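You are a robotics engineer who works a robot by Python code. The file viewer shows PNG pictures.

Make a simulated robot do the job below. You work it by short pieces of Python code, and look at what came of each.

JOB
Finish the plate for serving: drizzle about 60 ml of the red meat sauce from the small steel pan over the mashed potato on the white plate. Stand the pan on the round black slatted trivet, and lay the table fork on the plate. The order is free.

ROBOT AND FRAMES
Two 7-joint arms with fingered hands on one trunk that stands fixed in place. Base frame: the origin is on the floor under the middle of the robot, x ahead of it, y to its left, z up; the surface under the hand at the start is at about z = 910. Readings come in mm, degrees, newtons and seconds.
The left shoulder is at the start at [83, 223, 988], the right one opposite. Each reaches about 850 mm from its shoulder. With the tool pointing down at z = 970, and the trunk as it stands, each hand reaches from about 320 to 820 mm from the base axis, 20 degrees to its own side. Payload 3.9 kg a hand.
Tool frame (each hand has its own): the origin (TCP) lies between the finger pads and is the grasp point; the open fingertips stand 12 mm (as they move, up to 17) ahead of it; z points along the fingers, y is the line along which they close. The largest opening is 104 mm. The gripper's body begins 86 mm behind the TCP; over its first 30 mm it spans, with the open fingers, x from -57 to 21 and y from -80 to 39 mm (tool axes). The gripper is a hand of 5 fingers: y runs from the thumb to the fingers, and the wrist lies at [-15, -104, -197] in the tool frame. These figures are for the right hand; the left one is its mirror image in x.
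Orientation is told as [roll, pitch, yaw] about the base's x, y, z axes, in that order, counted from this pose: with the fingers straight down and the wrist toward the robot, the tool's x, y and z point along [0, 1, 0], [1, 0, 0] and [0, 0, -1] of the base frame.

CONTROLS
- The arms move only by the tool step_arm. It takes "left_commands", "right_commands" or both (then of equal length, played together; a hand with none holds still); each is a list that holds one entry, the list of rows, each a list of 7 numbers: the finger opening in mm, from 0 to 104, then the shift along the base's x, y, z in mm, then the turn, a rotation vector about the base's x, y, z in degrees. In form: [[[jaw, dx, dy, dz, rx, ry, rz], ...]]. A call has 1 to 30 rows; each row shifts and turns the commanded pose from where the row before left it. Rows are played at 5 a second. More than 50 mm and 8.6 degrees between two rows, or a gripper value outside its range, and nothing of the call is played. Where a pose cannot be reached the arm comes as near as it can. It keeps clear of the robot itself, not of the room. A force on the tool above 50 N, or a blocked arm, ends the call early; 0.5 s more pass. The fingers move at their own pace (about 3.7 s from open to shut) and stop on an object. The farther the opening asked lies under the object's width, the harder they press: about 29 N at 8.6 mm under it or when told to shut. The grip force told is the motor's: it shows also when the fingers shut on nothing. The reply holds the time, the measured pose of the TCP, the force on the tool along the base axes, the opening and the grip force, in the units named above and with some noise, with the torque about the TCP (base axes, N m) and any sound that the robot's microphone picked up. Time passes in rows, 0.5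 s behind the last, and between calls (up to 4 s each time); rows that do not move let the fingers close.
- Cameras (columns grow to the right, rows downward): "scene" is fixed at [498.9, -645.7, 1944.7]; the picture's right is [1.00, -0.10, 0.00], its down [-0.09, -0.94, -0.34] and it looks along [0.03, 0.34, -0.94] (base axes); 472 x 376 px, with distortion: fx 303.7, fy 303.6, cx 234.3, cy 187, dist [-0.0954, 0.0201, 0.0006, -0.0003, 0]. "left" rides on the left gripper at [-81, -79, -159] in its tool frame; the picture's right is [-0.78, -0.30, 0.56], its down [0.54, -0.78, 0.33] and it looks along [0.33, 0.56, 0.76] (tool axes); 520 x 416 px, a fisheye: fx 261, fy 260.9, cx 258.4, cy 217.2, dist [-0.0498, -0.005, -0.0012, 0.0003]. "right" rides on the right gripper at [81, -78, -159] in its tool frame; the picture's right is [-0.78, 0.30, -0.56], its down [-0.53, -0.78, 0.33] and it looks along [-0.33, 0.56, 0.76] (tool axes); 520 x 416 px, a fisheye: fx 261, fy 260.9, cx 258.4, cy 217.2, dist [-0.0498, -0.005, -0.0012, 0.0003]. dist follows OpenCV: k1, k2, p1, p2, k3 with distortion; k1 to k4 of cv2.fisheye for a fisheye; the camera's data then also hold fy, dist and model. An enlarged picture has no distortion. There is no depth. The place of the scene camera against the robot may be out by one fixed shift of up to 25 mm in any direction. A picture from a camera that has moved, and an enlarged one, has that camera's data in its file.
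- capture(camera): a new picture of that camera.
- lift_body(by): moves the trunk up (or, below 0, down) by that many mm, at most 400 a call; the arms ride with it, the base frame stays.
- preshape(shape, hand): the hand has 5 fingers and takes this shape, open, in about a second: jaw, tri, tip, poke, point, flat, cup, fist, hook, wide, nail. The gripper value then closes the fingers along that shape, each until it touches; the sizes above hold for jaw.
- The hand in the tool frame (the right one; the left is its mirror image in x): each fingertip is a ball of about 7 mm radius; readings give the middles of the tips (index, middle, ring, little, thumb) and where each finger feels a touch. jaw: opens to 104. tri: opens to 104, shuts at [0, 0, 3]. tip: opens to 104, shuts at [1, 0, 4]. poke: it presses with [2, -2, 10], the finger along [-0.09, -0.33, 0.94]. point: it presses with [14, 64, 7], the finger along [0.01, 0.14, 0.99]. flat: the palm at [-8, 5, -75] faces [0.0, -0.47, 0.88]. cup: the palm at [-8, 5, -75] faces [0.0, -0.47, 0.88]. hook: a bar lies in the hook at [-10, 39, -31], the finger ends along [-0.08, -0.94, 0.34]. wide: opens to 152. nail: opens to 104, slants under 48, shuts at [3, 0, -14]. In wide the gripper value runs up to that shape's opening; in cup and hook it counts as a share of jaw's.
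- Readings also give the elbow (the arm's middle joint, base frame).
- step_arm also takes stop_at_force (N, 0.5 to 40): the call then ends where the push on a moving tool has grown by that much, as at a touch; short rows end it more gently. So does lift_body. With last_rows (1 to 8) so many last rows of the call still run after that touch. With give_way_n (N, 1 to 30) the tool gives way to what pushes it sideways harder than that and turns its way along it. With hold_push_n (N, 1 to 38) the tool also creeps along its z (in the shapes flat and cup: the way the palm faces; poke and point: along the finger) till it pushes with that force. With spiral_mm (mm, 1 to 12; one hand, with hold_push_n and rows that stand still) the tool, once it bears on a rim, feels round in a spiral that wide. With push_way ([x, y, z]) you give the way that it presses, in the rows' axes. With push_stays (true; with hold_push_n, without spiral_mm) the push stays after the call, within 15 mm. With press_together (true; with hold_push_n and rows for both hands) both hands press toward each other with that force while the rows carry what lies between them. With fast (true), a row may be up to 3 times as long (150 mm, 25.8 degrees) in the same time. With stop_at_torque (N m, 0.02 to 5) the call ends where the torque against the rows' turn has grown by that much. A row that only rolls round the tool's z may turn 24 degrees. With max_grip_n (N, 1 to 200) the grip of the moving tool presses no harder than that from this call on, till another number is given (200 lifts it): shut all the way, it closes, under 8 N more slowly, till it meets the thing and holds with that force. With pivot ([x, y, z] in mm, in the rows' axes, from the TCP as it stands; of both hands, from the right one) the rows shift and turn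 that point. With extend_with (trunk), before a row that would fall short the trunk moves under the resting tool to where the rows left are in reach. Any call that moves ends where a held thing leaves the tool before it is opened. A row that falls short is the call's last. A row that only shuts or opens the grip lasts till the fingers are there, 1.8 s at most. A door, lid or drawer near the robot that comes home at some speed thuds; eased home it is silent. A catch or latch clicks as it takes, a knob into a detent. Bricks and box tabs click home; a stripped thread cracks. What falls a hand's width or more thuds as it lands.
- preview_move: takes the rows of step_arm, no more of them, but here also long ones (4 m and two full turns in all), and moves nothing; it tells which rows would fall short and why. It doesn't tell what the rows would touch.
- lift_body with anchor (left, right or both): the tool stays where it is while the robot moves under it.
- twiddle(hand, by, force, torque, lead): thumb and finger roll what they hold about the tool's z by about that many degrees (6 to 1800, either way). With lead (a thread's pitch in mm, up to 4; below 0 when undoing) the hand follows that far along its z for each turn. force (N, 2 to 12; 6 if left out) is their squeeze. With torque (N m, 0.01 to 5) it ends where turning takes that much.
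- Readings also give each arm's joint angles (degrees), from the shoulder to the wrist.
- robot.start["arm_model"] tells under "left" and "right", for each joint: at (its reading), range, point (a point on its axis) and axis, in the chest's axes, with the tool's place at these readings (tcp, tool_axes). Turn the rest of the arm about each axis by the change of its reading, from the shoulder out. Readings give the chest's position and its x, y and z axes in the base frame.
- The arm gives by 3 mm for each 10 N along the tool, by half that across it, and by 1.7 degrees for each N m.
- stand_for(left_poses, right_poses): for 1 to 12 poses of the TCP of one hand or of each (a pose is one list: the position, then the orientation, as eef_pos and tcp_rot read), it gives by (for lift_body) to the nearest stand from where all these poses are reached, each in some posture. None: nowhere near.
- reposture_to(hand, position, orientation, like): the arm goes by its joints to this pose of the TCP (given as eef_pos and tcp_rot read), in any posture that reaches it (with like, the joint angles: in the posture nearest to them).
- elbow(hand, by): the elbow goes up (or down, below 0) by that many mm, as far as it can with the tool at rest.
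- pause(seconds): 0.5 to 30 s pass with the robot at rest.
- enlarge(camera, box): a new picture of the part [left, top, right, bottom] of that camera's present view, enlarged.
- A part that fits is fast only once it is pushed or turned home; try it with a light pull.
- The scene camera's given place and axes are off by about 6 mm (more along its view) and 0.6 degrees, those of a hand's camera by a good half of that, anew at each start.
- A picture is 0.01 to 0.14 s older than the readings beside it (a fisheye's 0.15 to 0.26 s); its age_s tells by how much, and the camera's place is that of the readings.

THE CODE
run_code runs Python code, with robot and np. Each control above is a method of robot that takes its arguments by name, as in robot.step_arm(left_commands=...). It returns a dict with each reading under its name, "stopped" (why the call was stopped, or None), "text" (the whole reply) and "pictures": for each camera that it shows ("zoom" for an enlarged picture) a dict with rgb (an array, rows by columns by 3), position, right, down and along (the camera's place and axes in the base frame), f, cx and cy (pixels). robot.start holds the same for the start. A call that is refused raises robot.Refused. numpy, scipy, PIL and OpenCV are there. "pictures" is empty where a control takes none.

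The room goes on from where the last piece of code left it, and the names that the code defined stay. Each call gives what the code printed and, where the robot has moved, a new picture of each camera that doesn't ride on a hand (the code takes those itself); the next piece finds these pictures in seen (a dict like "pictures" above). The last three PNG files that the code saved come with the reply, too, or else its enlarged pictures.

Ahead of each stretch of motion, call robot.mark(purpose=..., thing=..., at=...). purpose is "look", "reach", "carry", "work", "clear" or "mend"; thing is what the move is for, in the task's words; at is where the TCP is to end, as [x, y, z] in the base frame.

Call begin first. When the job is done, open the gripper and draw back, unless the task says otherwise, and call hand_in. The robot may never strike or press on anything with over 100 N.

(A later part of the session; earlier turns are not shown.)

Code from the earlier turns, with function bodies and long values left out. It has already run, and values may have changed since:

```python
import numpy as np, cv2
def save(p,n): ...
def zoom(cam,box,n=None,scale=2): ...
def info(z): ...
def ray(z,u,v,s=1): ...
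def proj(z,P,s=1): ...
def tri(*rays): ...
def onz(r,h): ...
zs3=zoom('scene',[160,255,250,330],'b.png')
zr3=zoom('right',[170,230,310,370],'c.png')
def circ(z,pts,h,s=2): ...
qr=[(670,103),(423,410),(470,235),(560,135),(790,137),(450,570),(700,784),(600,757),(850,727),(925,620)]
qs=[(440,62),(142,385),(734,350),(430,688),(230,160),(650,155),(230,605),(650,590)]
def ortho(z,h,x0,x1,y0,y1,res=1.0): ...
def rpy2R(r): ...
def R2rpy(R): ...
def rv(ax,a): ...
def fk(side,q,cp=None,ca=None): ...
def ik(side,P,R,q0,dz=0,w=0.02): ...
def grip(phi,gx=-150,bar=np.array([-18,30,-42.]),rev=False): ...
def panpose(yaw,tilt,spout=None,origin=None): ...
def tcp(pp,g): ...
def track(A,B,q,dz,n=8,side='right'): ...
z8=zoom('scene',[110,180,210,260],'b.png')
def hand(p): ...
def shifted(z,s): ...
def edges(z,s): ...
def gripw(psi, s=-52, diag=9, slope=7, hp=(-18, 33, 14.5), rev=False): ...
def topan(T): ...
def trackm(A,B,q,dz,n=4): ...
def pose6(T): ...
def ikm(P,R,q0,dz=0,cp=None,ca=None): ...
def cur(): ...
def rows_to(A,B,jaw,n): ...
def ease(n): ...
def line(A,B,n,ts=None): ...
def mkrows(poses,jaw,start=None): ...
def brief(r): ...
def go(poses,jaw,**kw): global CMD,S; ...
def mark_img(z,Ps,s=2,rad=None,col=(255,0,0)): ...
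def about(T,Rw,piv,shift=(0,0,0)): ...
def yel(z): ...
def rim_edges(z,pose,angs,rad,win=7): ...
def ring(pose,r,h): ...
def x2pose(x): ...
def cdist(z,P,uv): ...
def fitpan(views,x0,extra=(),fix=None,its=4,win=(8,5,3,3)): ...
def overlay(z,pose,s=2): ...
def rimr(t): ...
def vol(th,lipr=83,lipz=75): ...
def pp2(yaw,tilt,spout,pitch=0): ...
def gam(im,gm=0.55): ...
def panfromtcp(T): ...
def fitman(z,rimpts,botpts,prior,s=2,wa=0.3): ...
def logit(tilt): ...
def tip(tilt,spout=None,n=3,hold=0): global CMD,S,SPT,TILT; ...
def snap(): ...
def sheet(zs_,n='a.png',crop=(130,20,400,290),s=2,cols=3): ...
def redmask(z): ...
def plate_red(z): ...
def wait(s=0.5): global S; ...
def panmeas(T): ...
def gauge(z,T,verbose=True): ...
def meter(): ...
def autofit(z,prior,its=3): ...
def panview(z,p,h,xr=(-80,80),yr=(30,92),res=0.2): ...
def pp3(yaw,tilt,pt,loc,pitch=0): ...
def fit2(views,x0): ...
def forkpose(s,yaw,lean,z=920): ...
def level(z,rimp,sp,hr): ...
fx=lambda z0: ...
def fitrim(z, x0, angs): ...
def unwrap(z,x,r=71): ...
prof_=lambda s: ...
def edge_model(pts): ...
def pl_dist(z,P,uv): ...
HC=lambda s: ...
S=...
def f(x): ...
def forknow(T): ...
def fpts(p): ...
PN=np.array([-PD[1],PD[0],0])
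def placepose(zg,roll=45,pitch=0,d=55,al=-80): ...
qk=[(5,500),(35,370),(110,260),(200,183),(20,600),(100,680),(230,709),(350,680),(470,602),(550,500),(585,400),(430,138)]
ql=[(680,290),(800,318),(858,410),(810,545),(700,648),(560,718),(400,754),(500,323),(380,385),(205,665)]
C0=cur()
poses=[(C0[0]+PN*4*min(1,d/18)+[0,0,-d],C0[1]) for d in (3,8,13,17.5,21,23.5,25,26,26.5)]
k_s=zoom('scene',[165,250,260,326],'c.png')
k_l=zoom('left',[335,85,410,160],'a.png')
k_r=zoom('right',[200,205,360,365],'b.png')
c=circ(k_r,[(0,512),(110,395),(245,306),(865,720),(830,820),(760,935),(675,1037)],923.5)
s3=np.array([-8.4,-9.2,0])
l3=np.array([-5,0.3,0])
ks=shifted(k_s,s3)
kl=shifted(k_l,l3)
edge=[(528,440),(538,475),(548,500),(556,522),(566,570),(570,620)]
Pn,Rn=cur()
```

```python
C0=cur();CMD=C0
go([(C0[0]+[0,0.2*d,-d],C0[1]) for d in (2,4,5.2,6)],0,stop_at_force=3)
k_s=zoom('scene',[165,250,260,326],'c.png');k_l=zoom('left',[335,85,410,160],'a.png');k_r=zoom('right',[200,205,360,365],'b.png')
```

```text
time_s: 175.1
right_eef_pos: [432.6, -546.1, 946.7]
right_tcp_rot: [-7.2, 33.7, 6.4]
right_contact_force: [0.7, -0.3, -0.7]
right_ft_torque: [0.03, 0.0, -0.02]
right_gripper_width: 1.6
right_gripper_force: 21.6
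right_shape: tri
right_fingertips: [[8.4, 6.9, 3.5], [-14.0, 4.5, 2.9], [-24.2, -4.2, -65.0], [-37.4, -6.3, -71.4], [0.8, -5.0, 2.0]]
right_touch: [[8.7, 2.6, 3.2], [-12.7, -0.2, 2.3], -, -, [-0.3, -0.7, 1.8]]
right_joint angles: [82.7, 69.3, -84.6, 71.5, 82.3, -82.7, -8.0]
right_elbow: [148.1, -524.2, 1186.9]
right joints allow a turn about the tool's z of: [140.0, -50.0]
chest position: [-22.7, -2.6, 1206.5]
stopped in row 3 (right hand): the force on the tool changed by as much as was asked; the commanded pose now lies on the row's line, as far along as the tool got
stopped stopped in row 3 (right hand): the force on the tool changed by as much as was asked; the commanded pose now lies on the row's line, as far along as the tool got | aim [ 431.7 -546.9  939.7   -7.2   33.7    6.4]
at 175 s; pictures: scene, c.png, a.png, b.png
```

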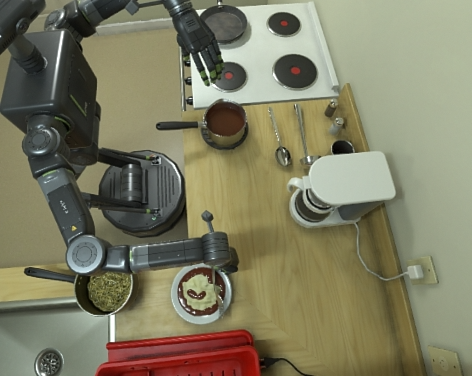

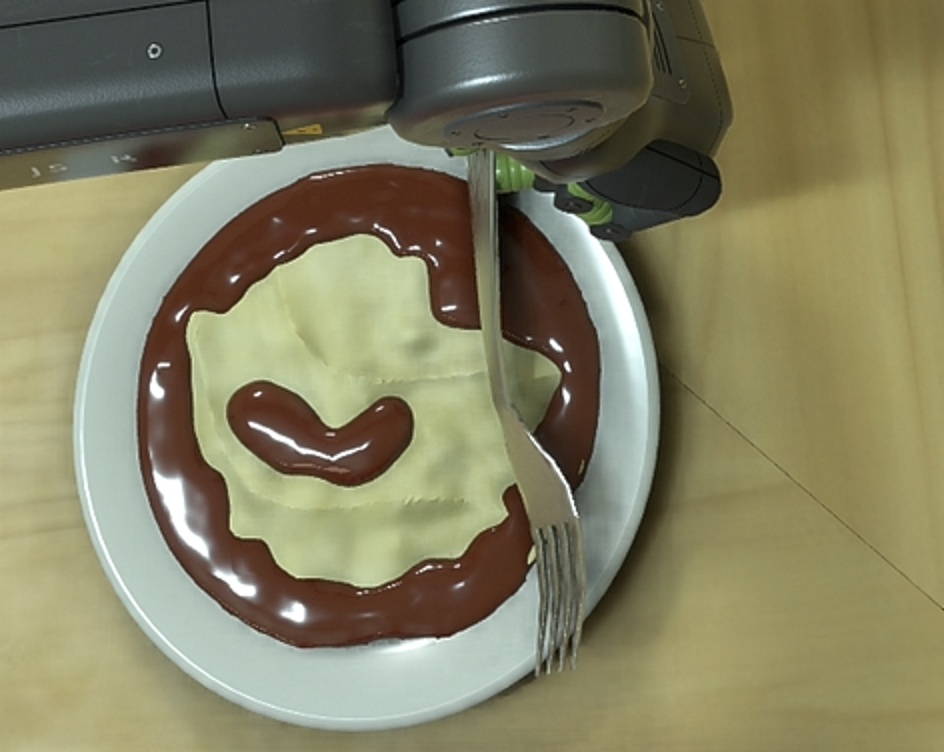

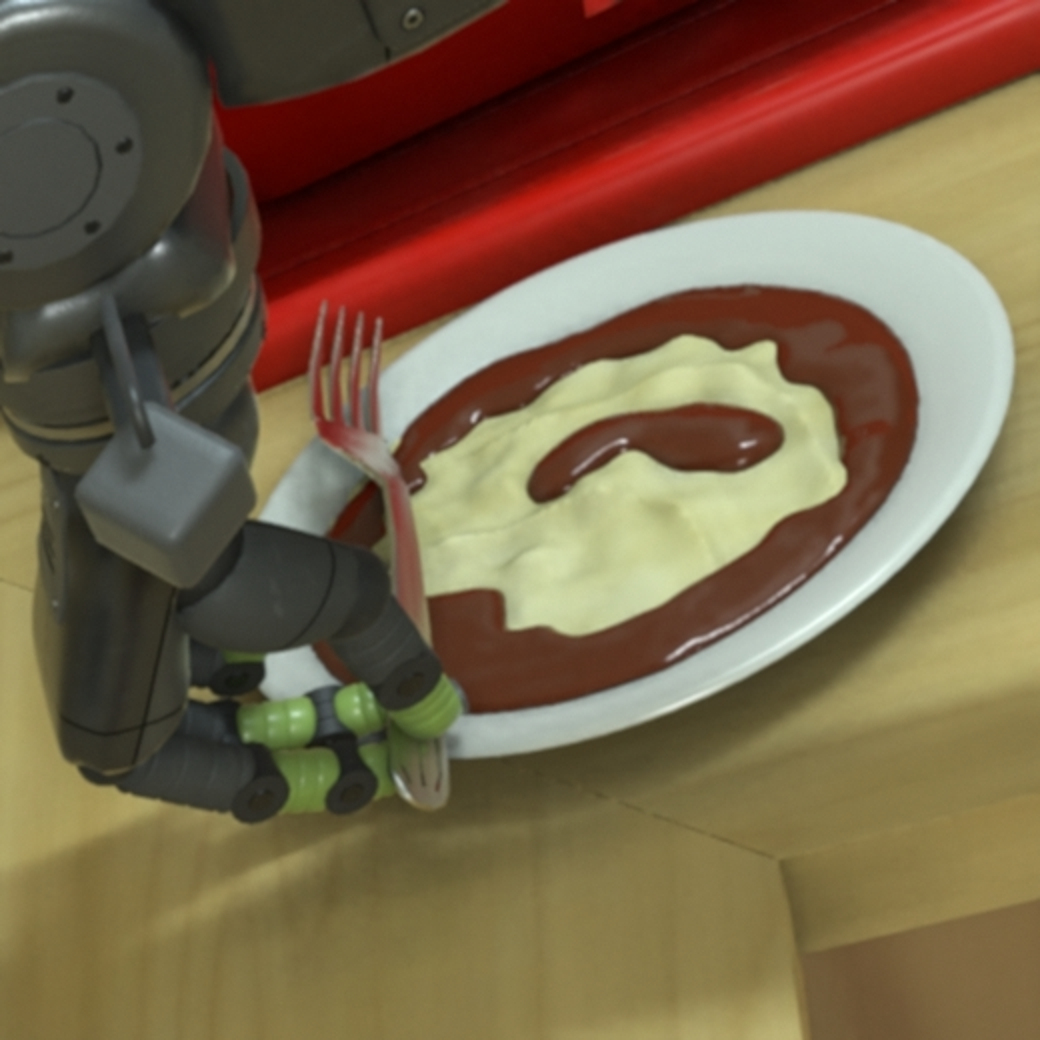

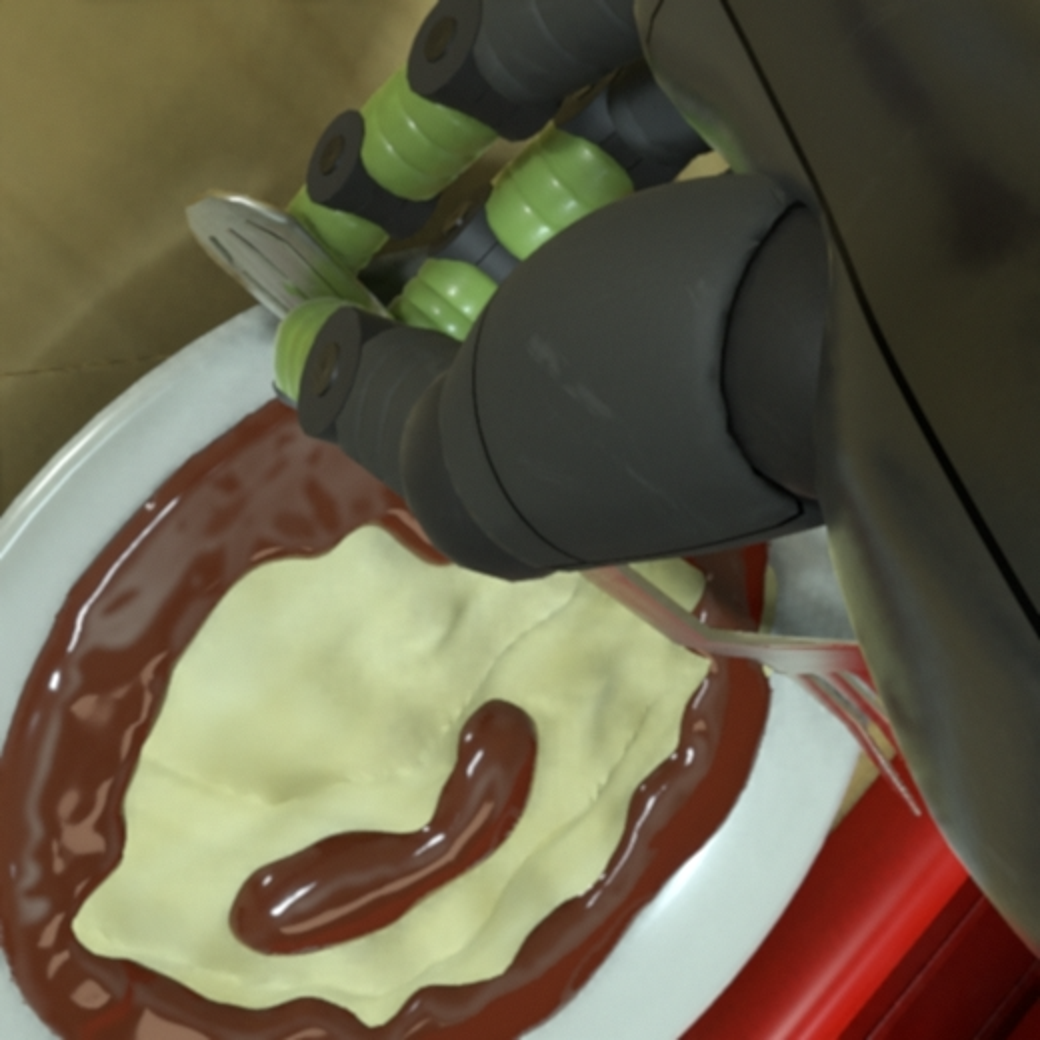

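```python
C0=cur();CMD=C0
seq=[(2,-2,0),(4,-3.5,0),(4.5,-3.5,40),(5.5,-2.2,40),(6.5,-0.7,40),(7.5,0.8,40),(8.5,2.3,40),(9.5,3.8,40),(10.5,5.3,40),(11.5,7,40)]
robot.mark(purpose='clear',thing='table fork',at=[float(v) for v in C0[0]+PN*11.5+[0,0,7]])
go([(C0[0]+PN*a_+[0,0,b_],C0[1]) for a_,b_,_ in seq],[j for *_,j in seq])
k_s=zoom('scene',[165,250,260,326],'c.png');k_l=zoom('left',[335,85,410,160],'a.png');k_r=zoom('right',[190,185,370,365],'b.png')
```

```text
time_s: 178.7
right_eef_pos: [442.8, -545.1, 952.5]
right_tcp_rot: [-7.3, 33.7, 6.4]
right_contact_force: [-0.7, -0.6, 0.8]
right_ft_torque: [-0.02, -0.01, 0.01]
right_gripper_width: 42.2
right_gripper_force: 0.1
right_shape: tri
right_fingertips: [[8.2, 27.2, 4.4], [-9.4, 28.1, 2.7], [-24.9, -6.8, -55.6], [-37.8, -7.8, -62.3], [-0.2, -27.8, 2.4]]
right_joint angles: [83.5, 67.3, -84.1, 68.9, 82.0, -83.8, -8.6]
right_elbow: [160.4, -515.6, 1188.3]
right joints allow a turn about the tool's z of: [140.0, -50.0]
chest position: [-22.9, -2.3, 1206.6]
stopped None | aim [ 443.85 -543.71  953.7    -7.2    33.7     6.4 ]
at 179 s; pictures: scene, c.png, a.png, b.png
```

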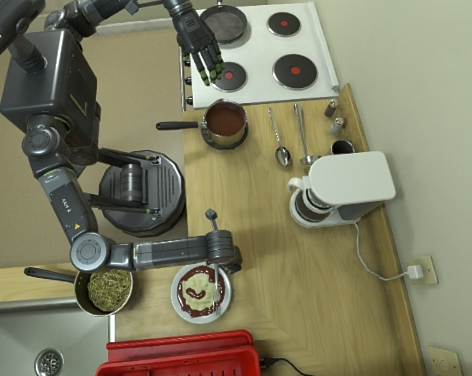

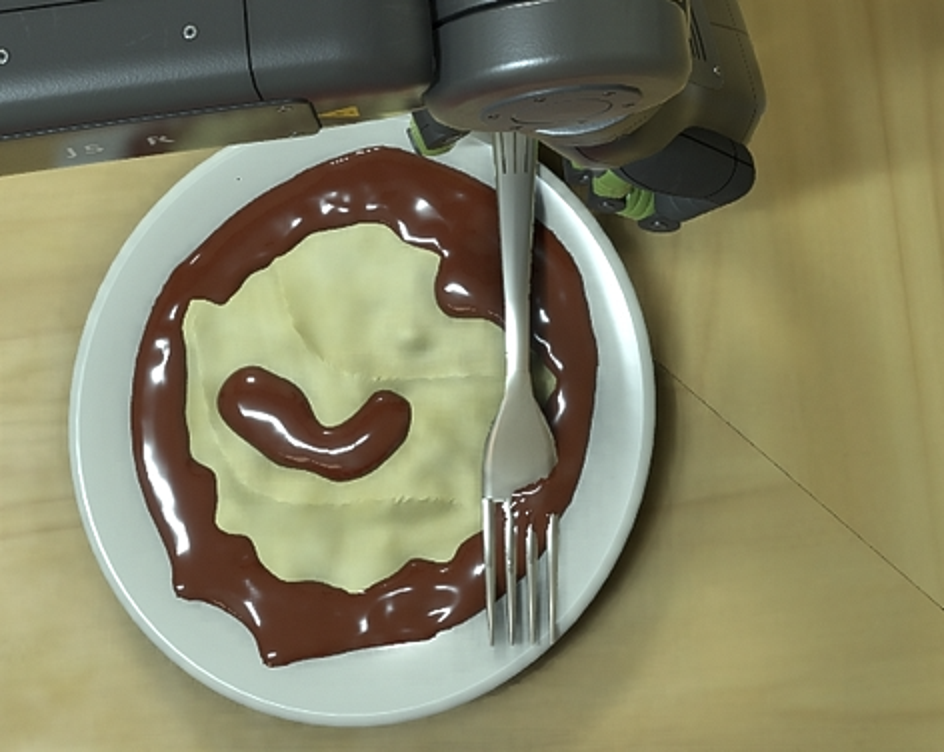

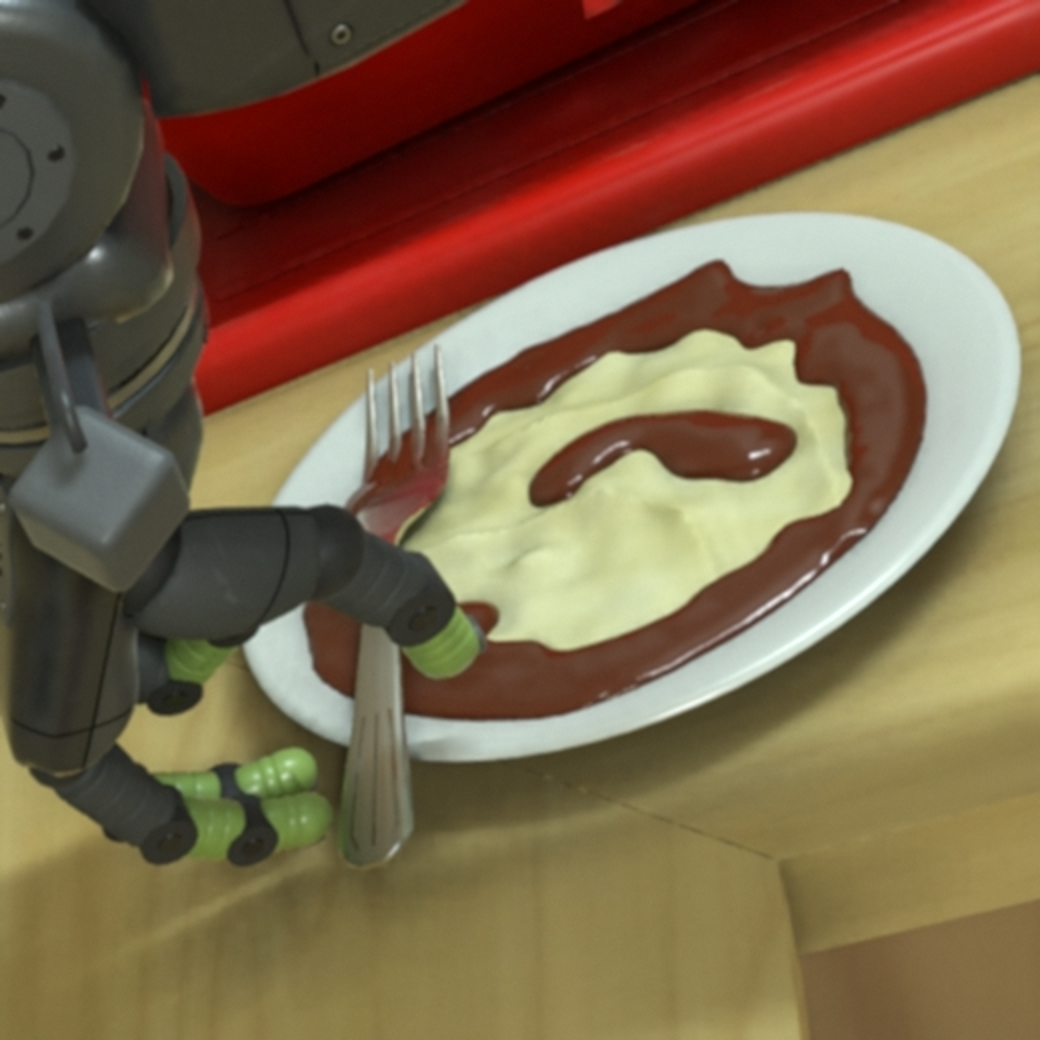

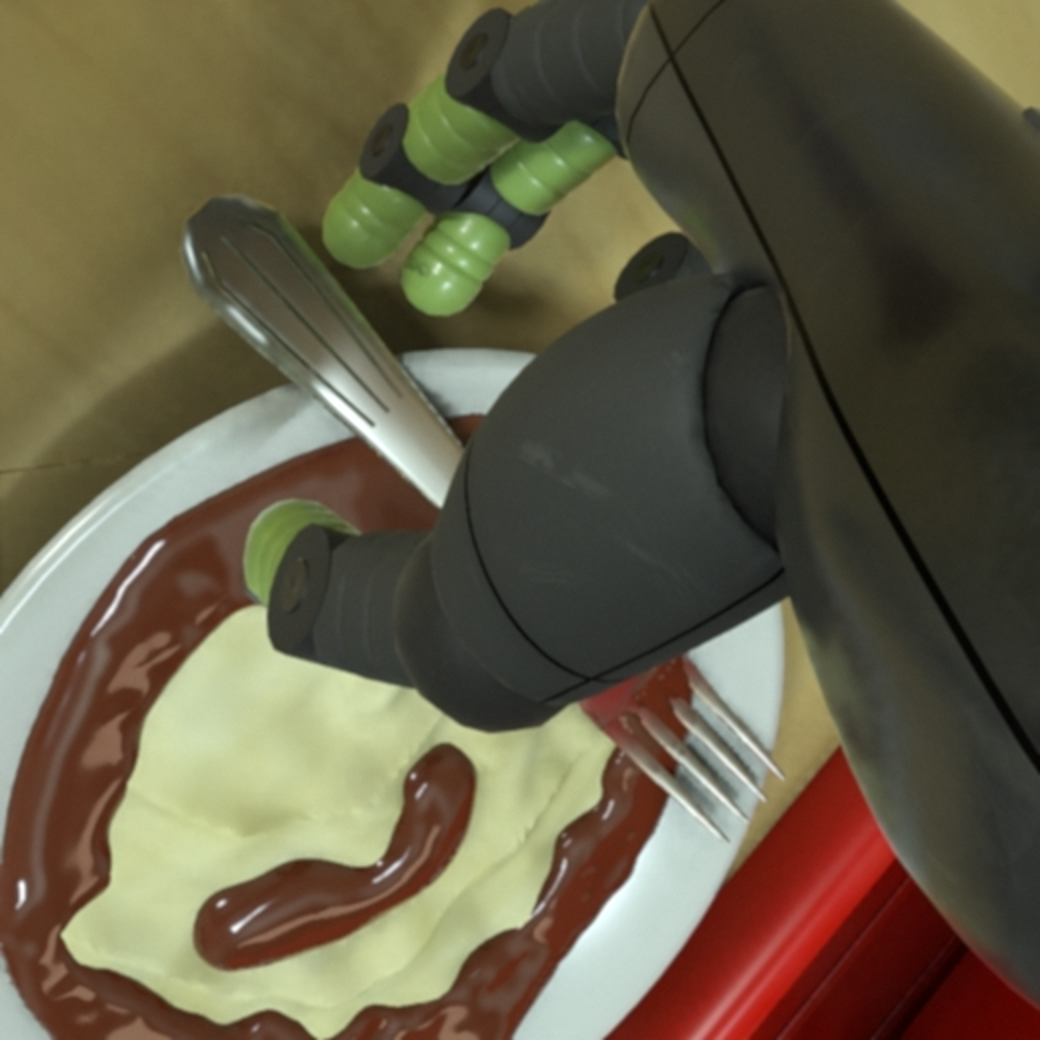

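```python
CMD=cur();END=(np.array([470,-430,1100.]),rpy2R([0,12,5]));ts=ease(13);poses=line(CMD,END,0,ts**2)
for p,t in zip(poses,ts): p[0][2]=CMD[0][2]+(END[0][2]-CMD[0][2])*t;p[0][0]=CMD[0][0]+(END[0][0]-CMD[0][0])*t
robot.mark(purpose='clear',thing='table fork',at=[470,-430,1100])
go(poses,[42]*3+[104]*10)
e1=zoom('scene',[140,235,270,345],'a.png');e2=zoom('left',[335,75,435,175],'b.png');e3=zoom('scene',[145,80,365,260],'c.png')
```

```text
time_s: 182.4
right_eef_pos: [471.1, -429.7, 1101.4]
right_tcp_rot: [0.1, 12.2, 5.1]
right_contact_force: [-0.1, 0.3, -0.4]
right_ft_torque: [0.0, 0.03, -0.01]
right_gripper_width: 97.7
right_gripper_force: 0.0
right_shape: tri
right_fingertips: [[8.8, 59.3, 2.5], [-9.2, 59.1, 3.7], [-24.9, -6.8, -55.6], [-37.8, -7.8, -62.3], [-0.7, -58.7, 1.7]]
right_joint angles: [95.2, 71.8, -75.0, 91.7, 85.4, -84.9, 14.5]
right_elbow: [136.2, -527.7, 1219.6]
right joints allow a turn about the tool's z of: [130.0, -90.0]
chest position: [-23.2, -2.1, 1206.4]
stopped None | aim [ 470. -430. 1100.   -0.   12.    5.]
at 183 s; pictures: scene, a.png, b.png, c.png
```

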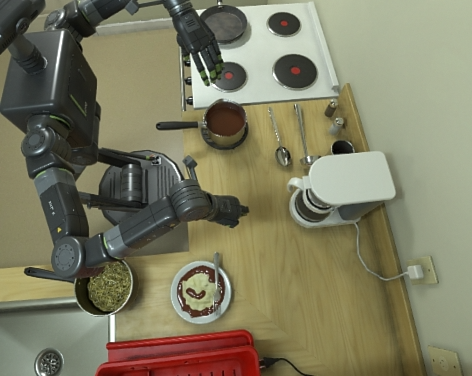

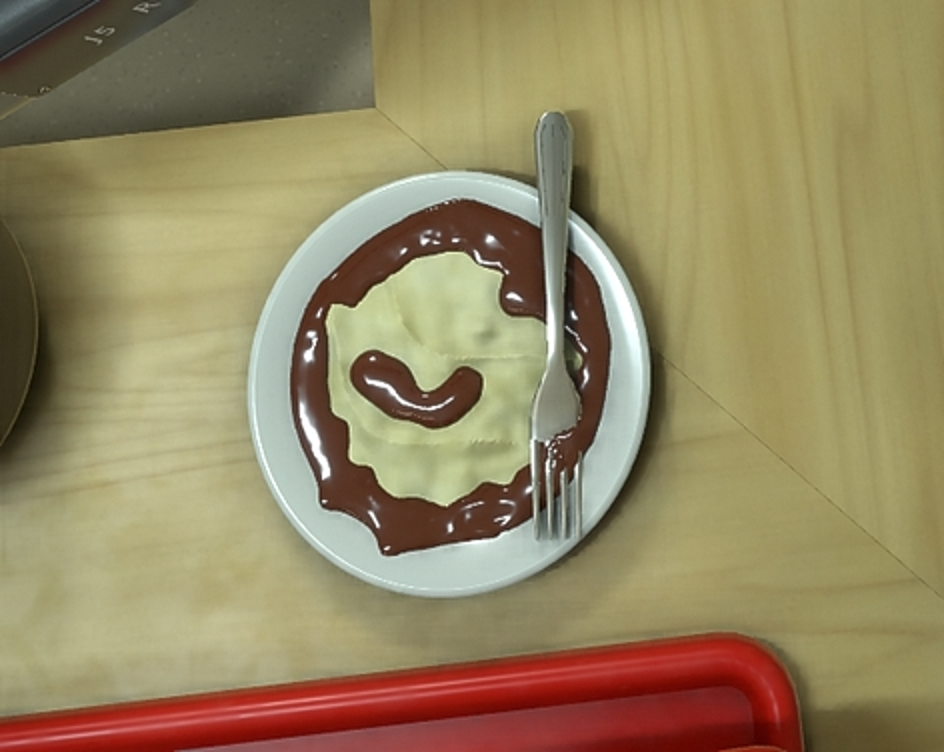

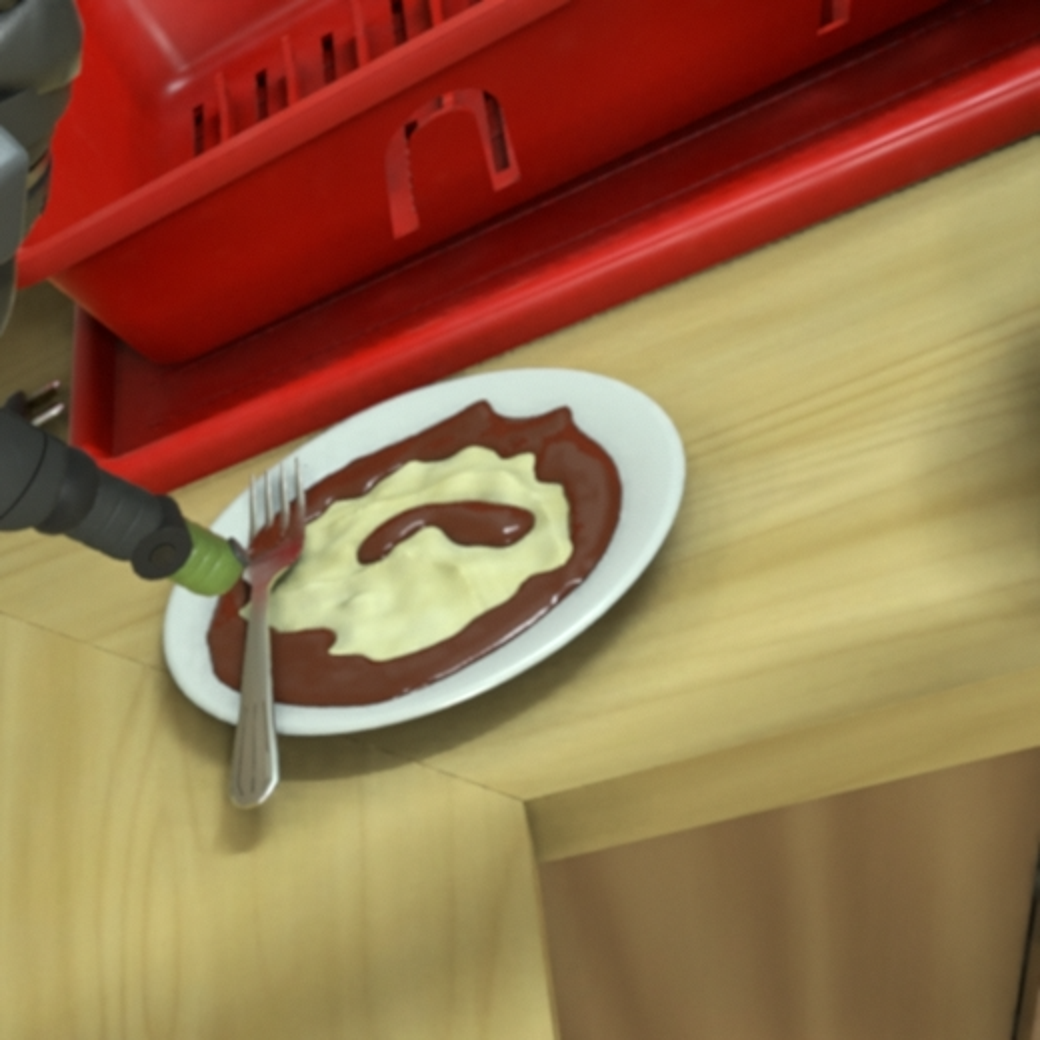

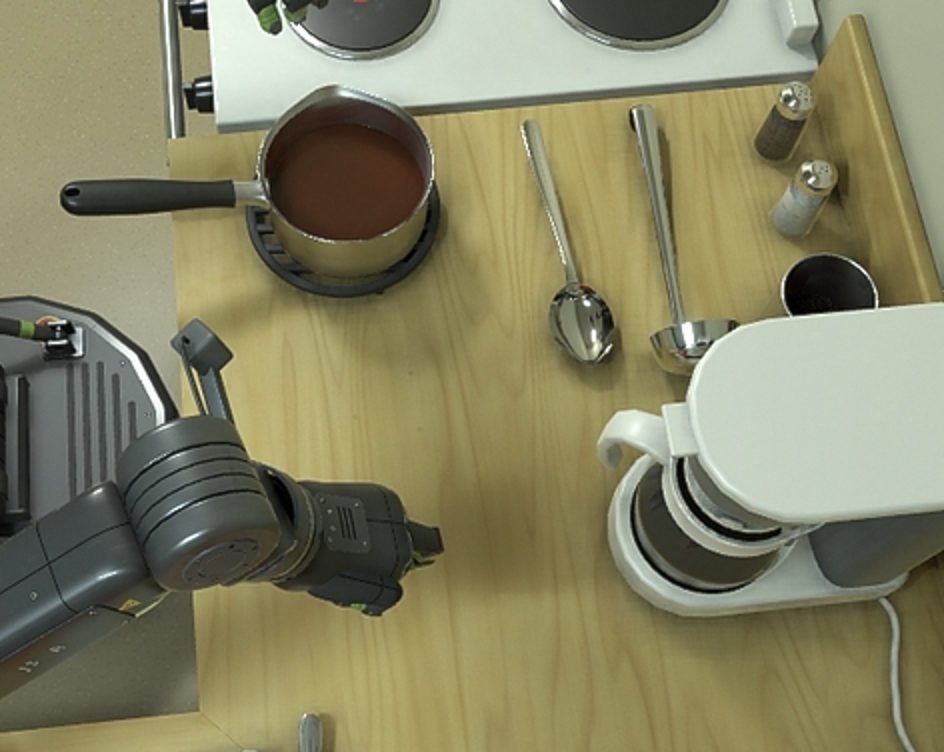

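```python
from PIL import Image
r = robot.capture(camera="scene")
Image.fromarray(r["pictures"]["scene"]["rgb"]).resize((1180,940), Image.LANCZOS).save("final_scene.png")
r = robot.enlarge(camera="scene", box=[170,90,350,235])
Image.fromarray(r["pictures"]["zoom"]["rgb"]).save("final_zoom.png")
print(r["text"][:800])
```

```text
2.54 times; it has an f, cx and cy of its own
at 185 s; pictures: final_scene.png, final_zoom.png
```

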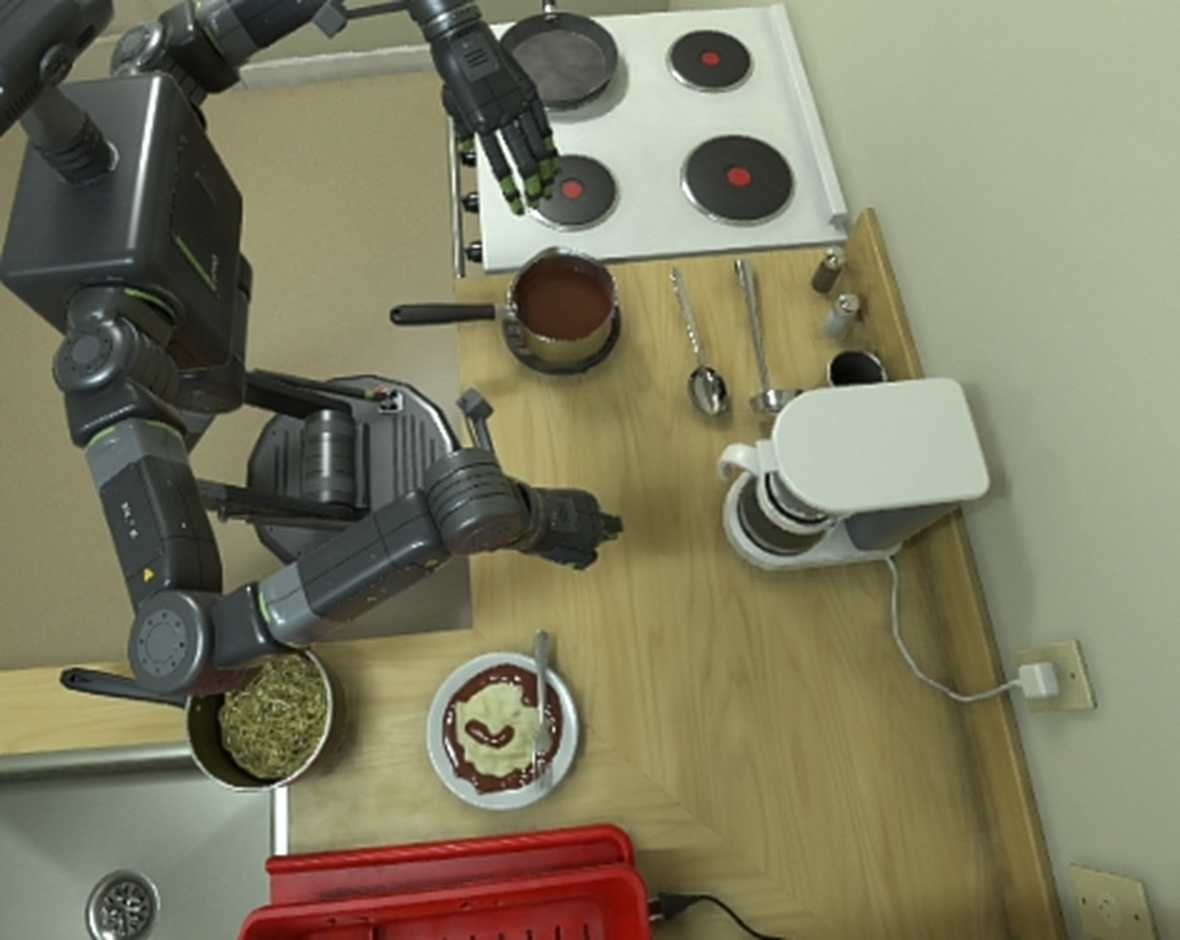

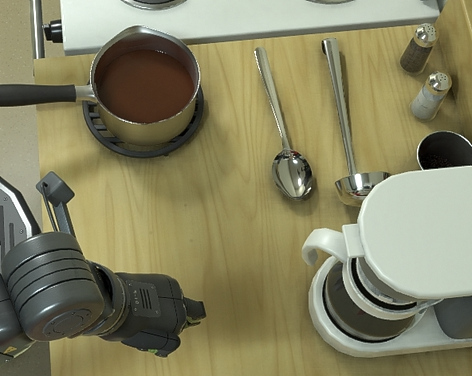

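Request:
hand_in()

```text
Handed in.
```

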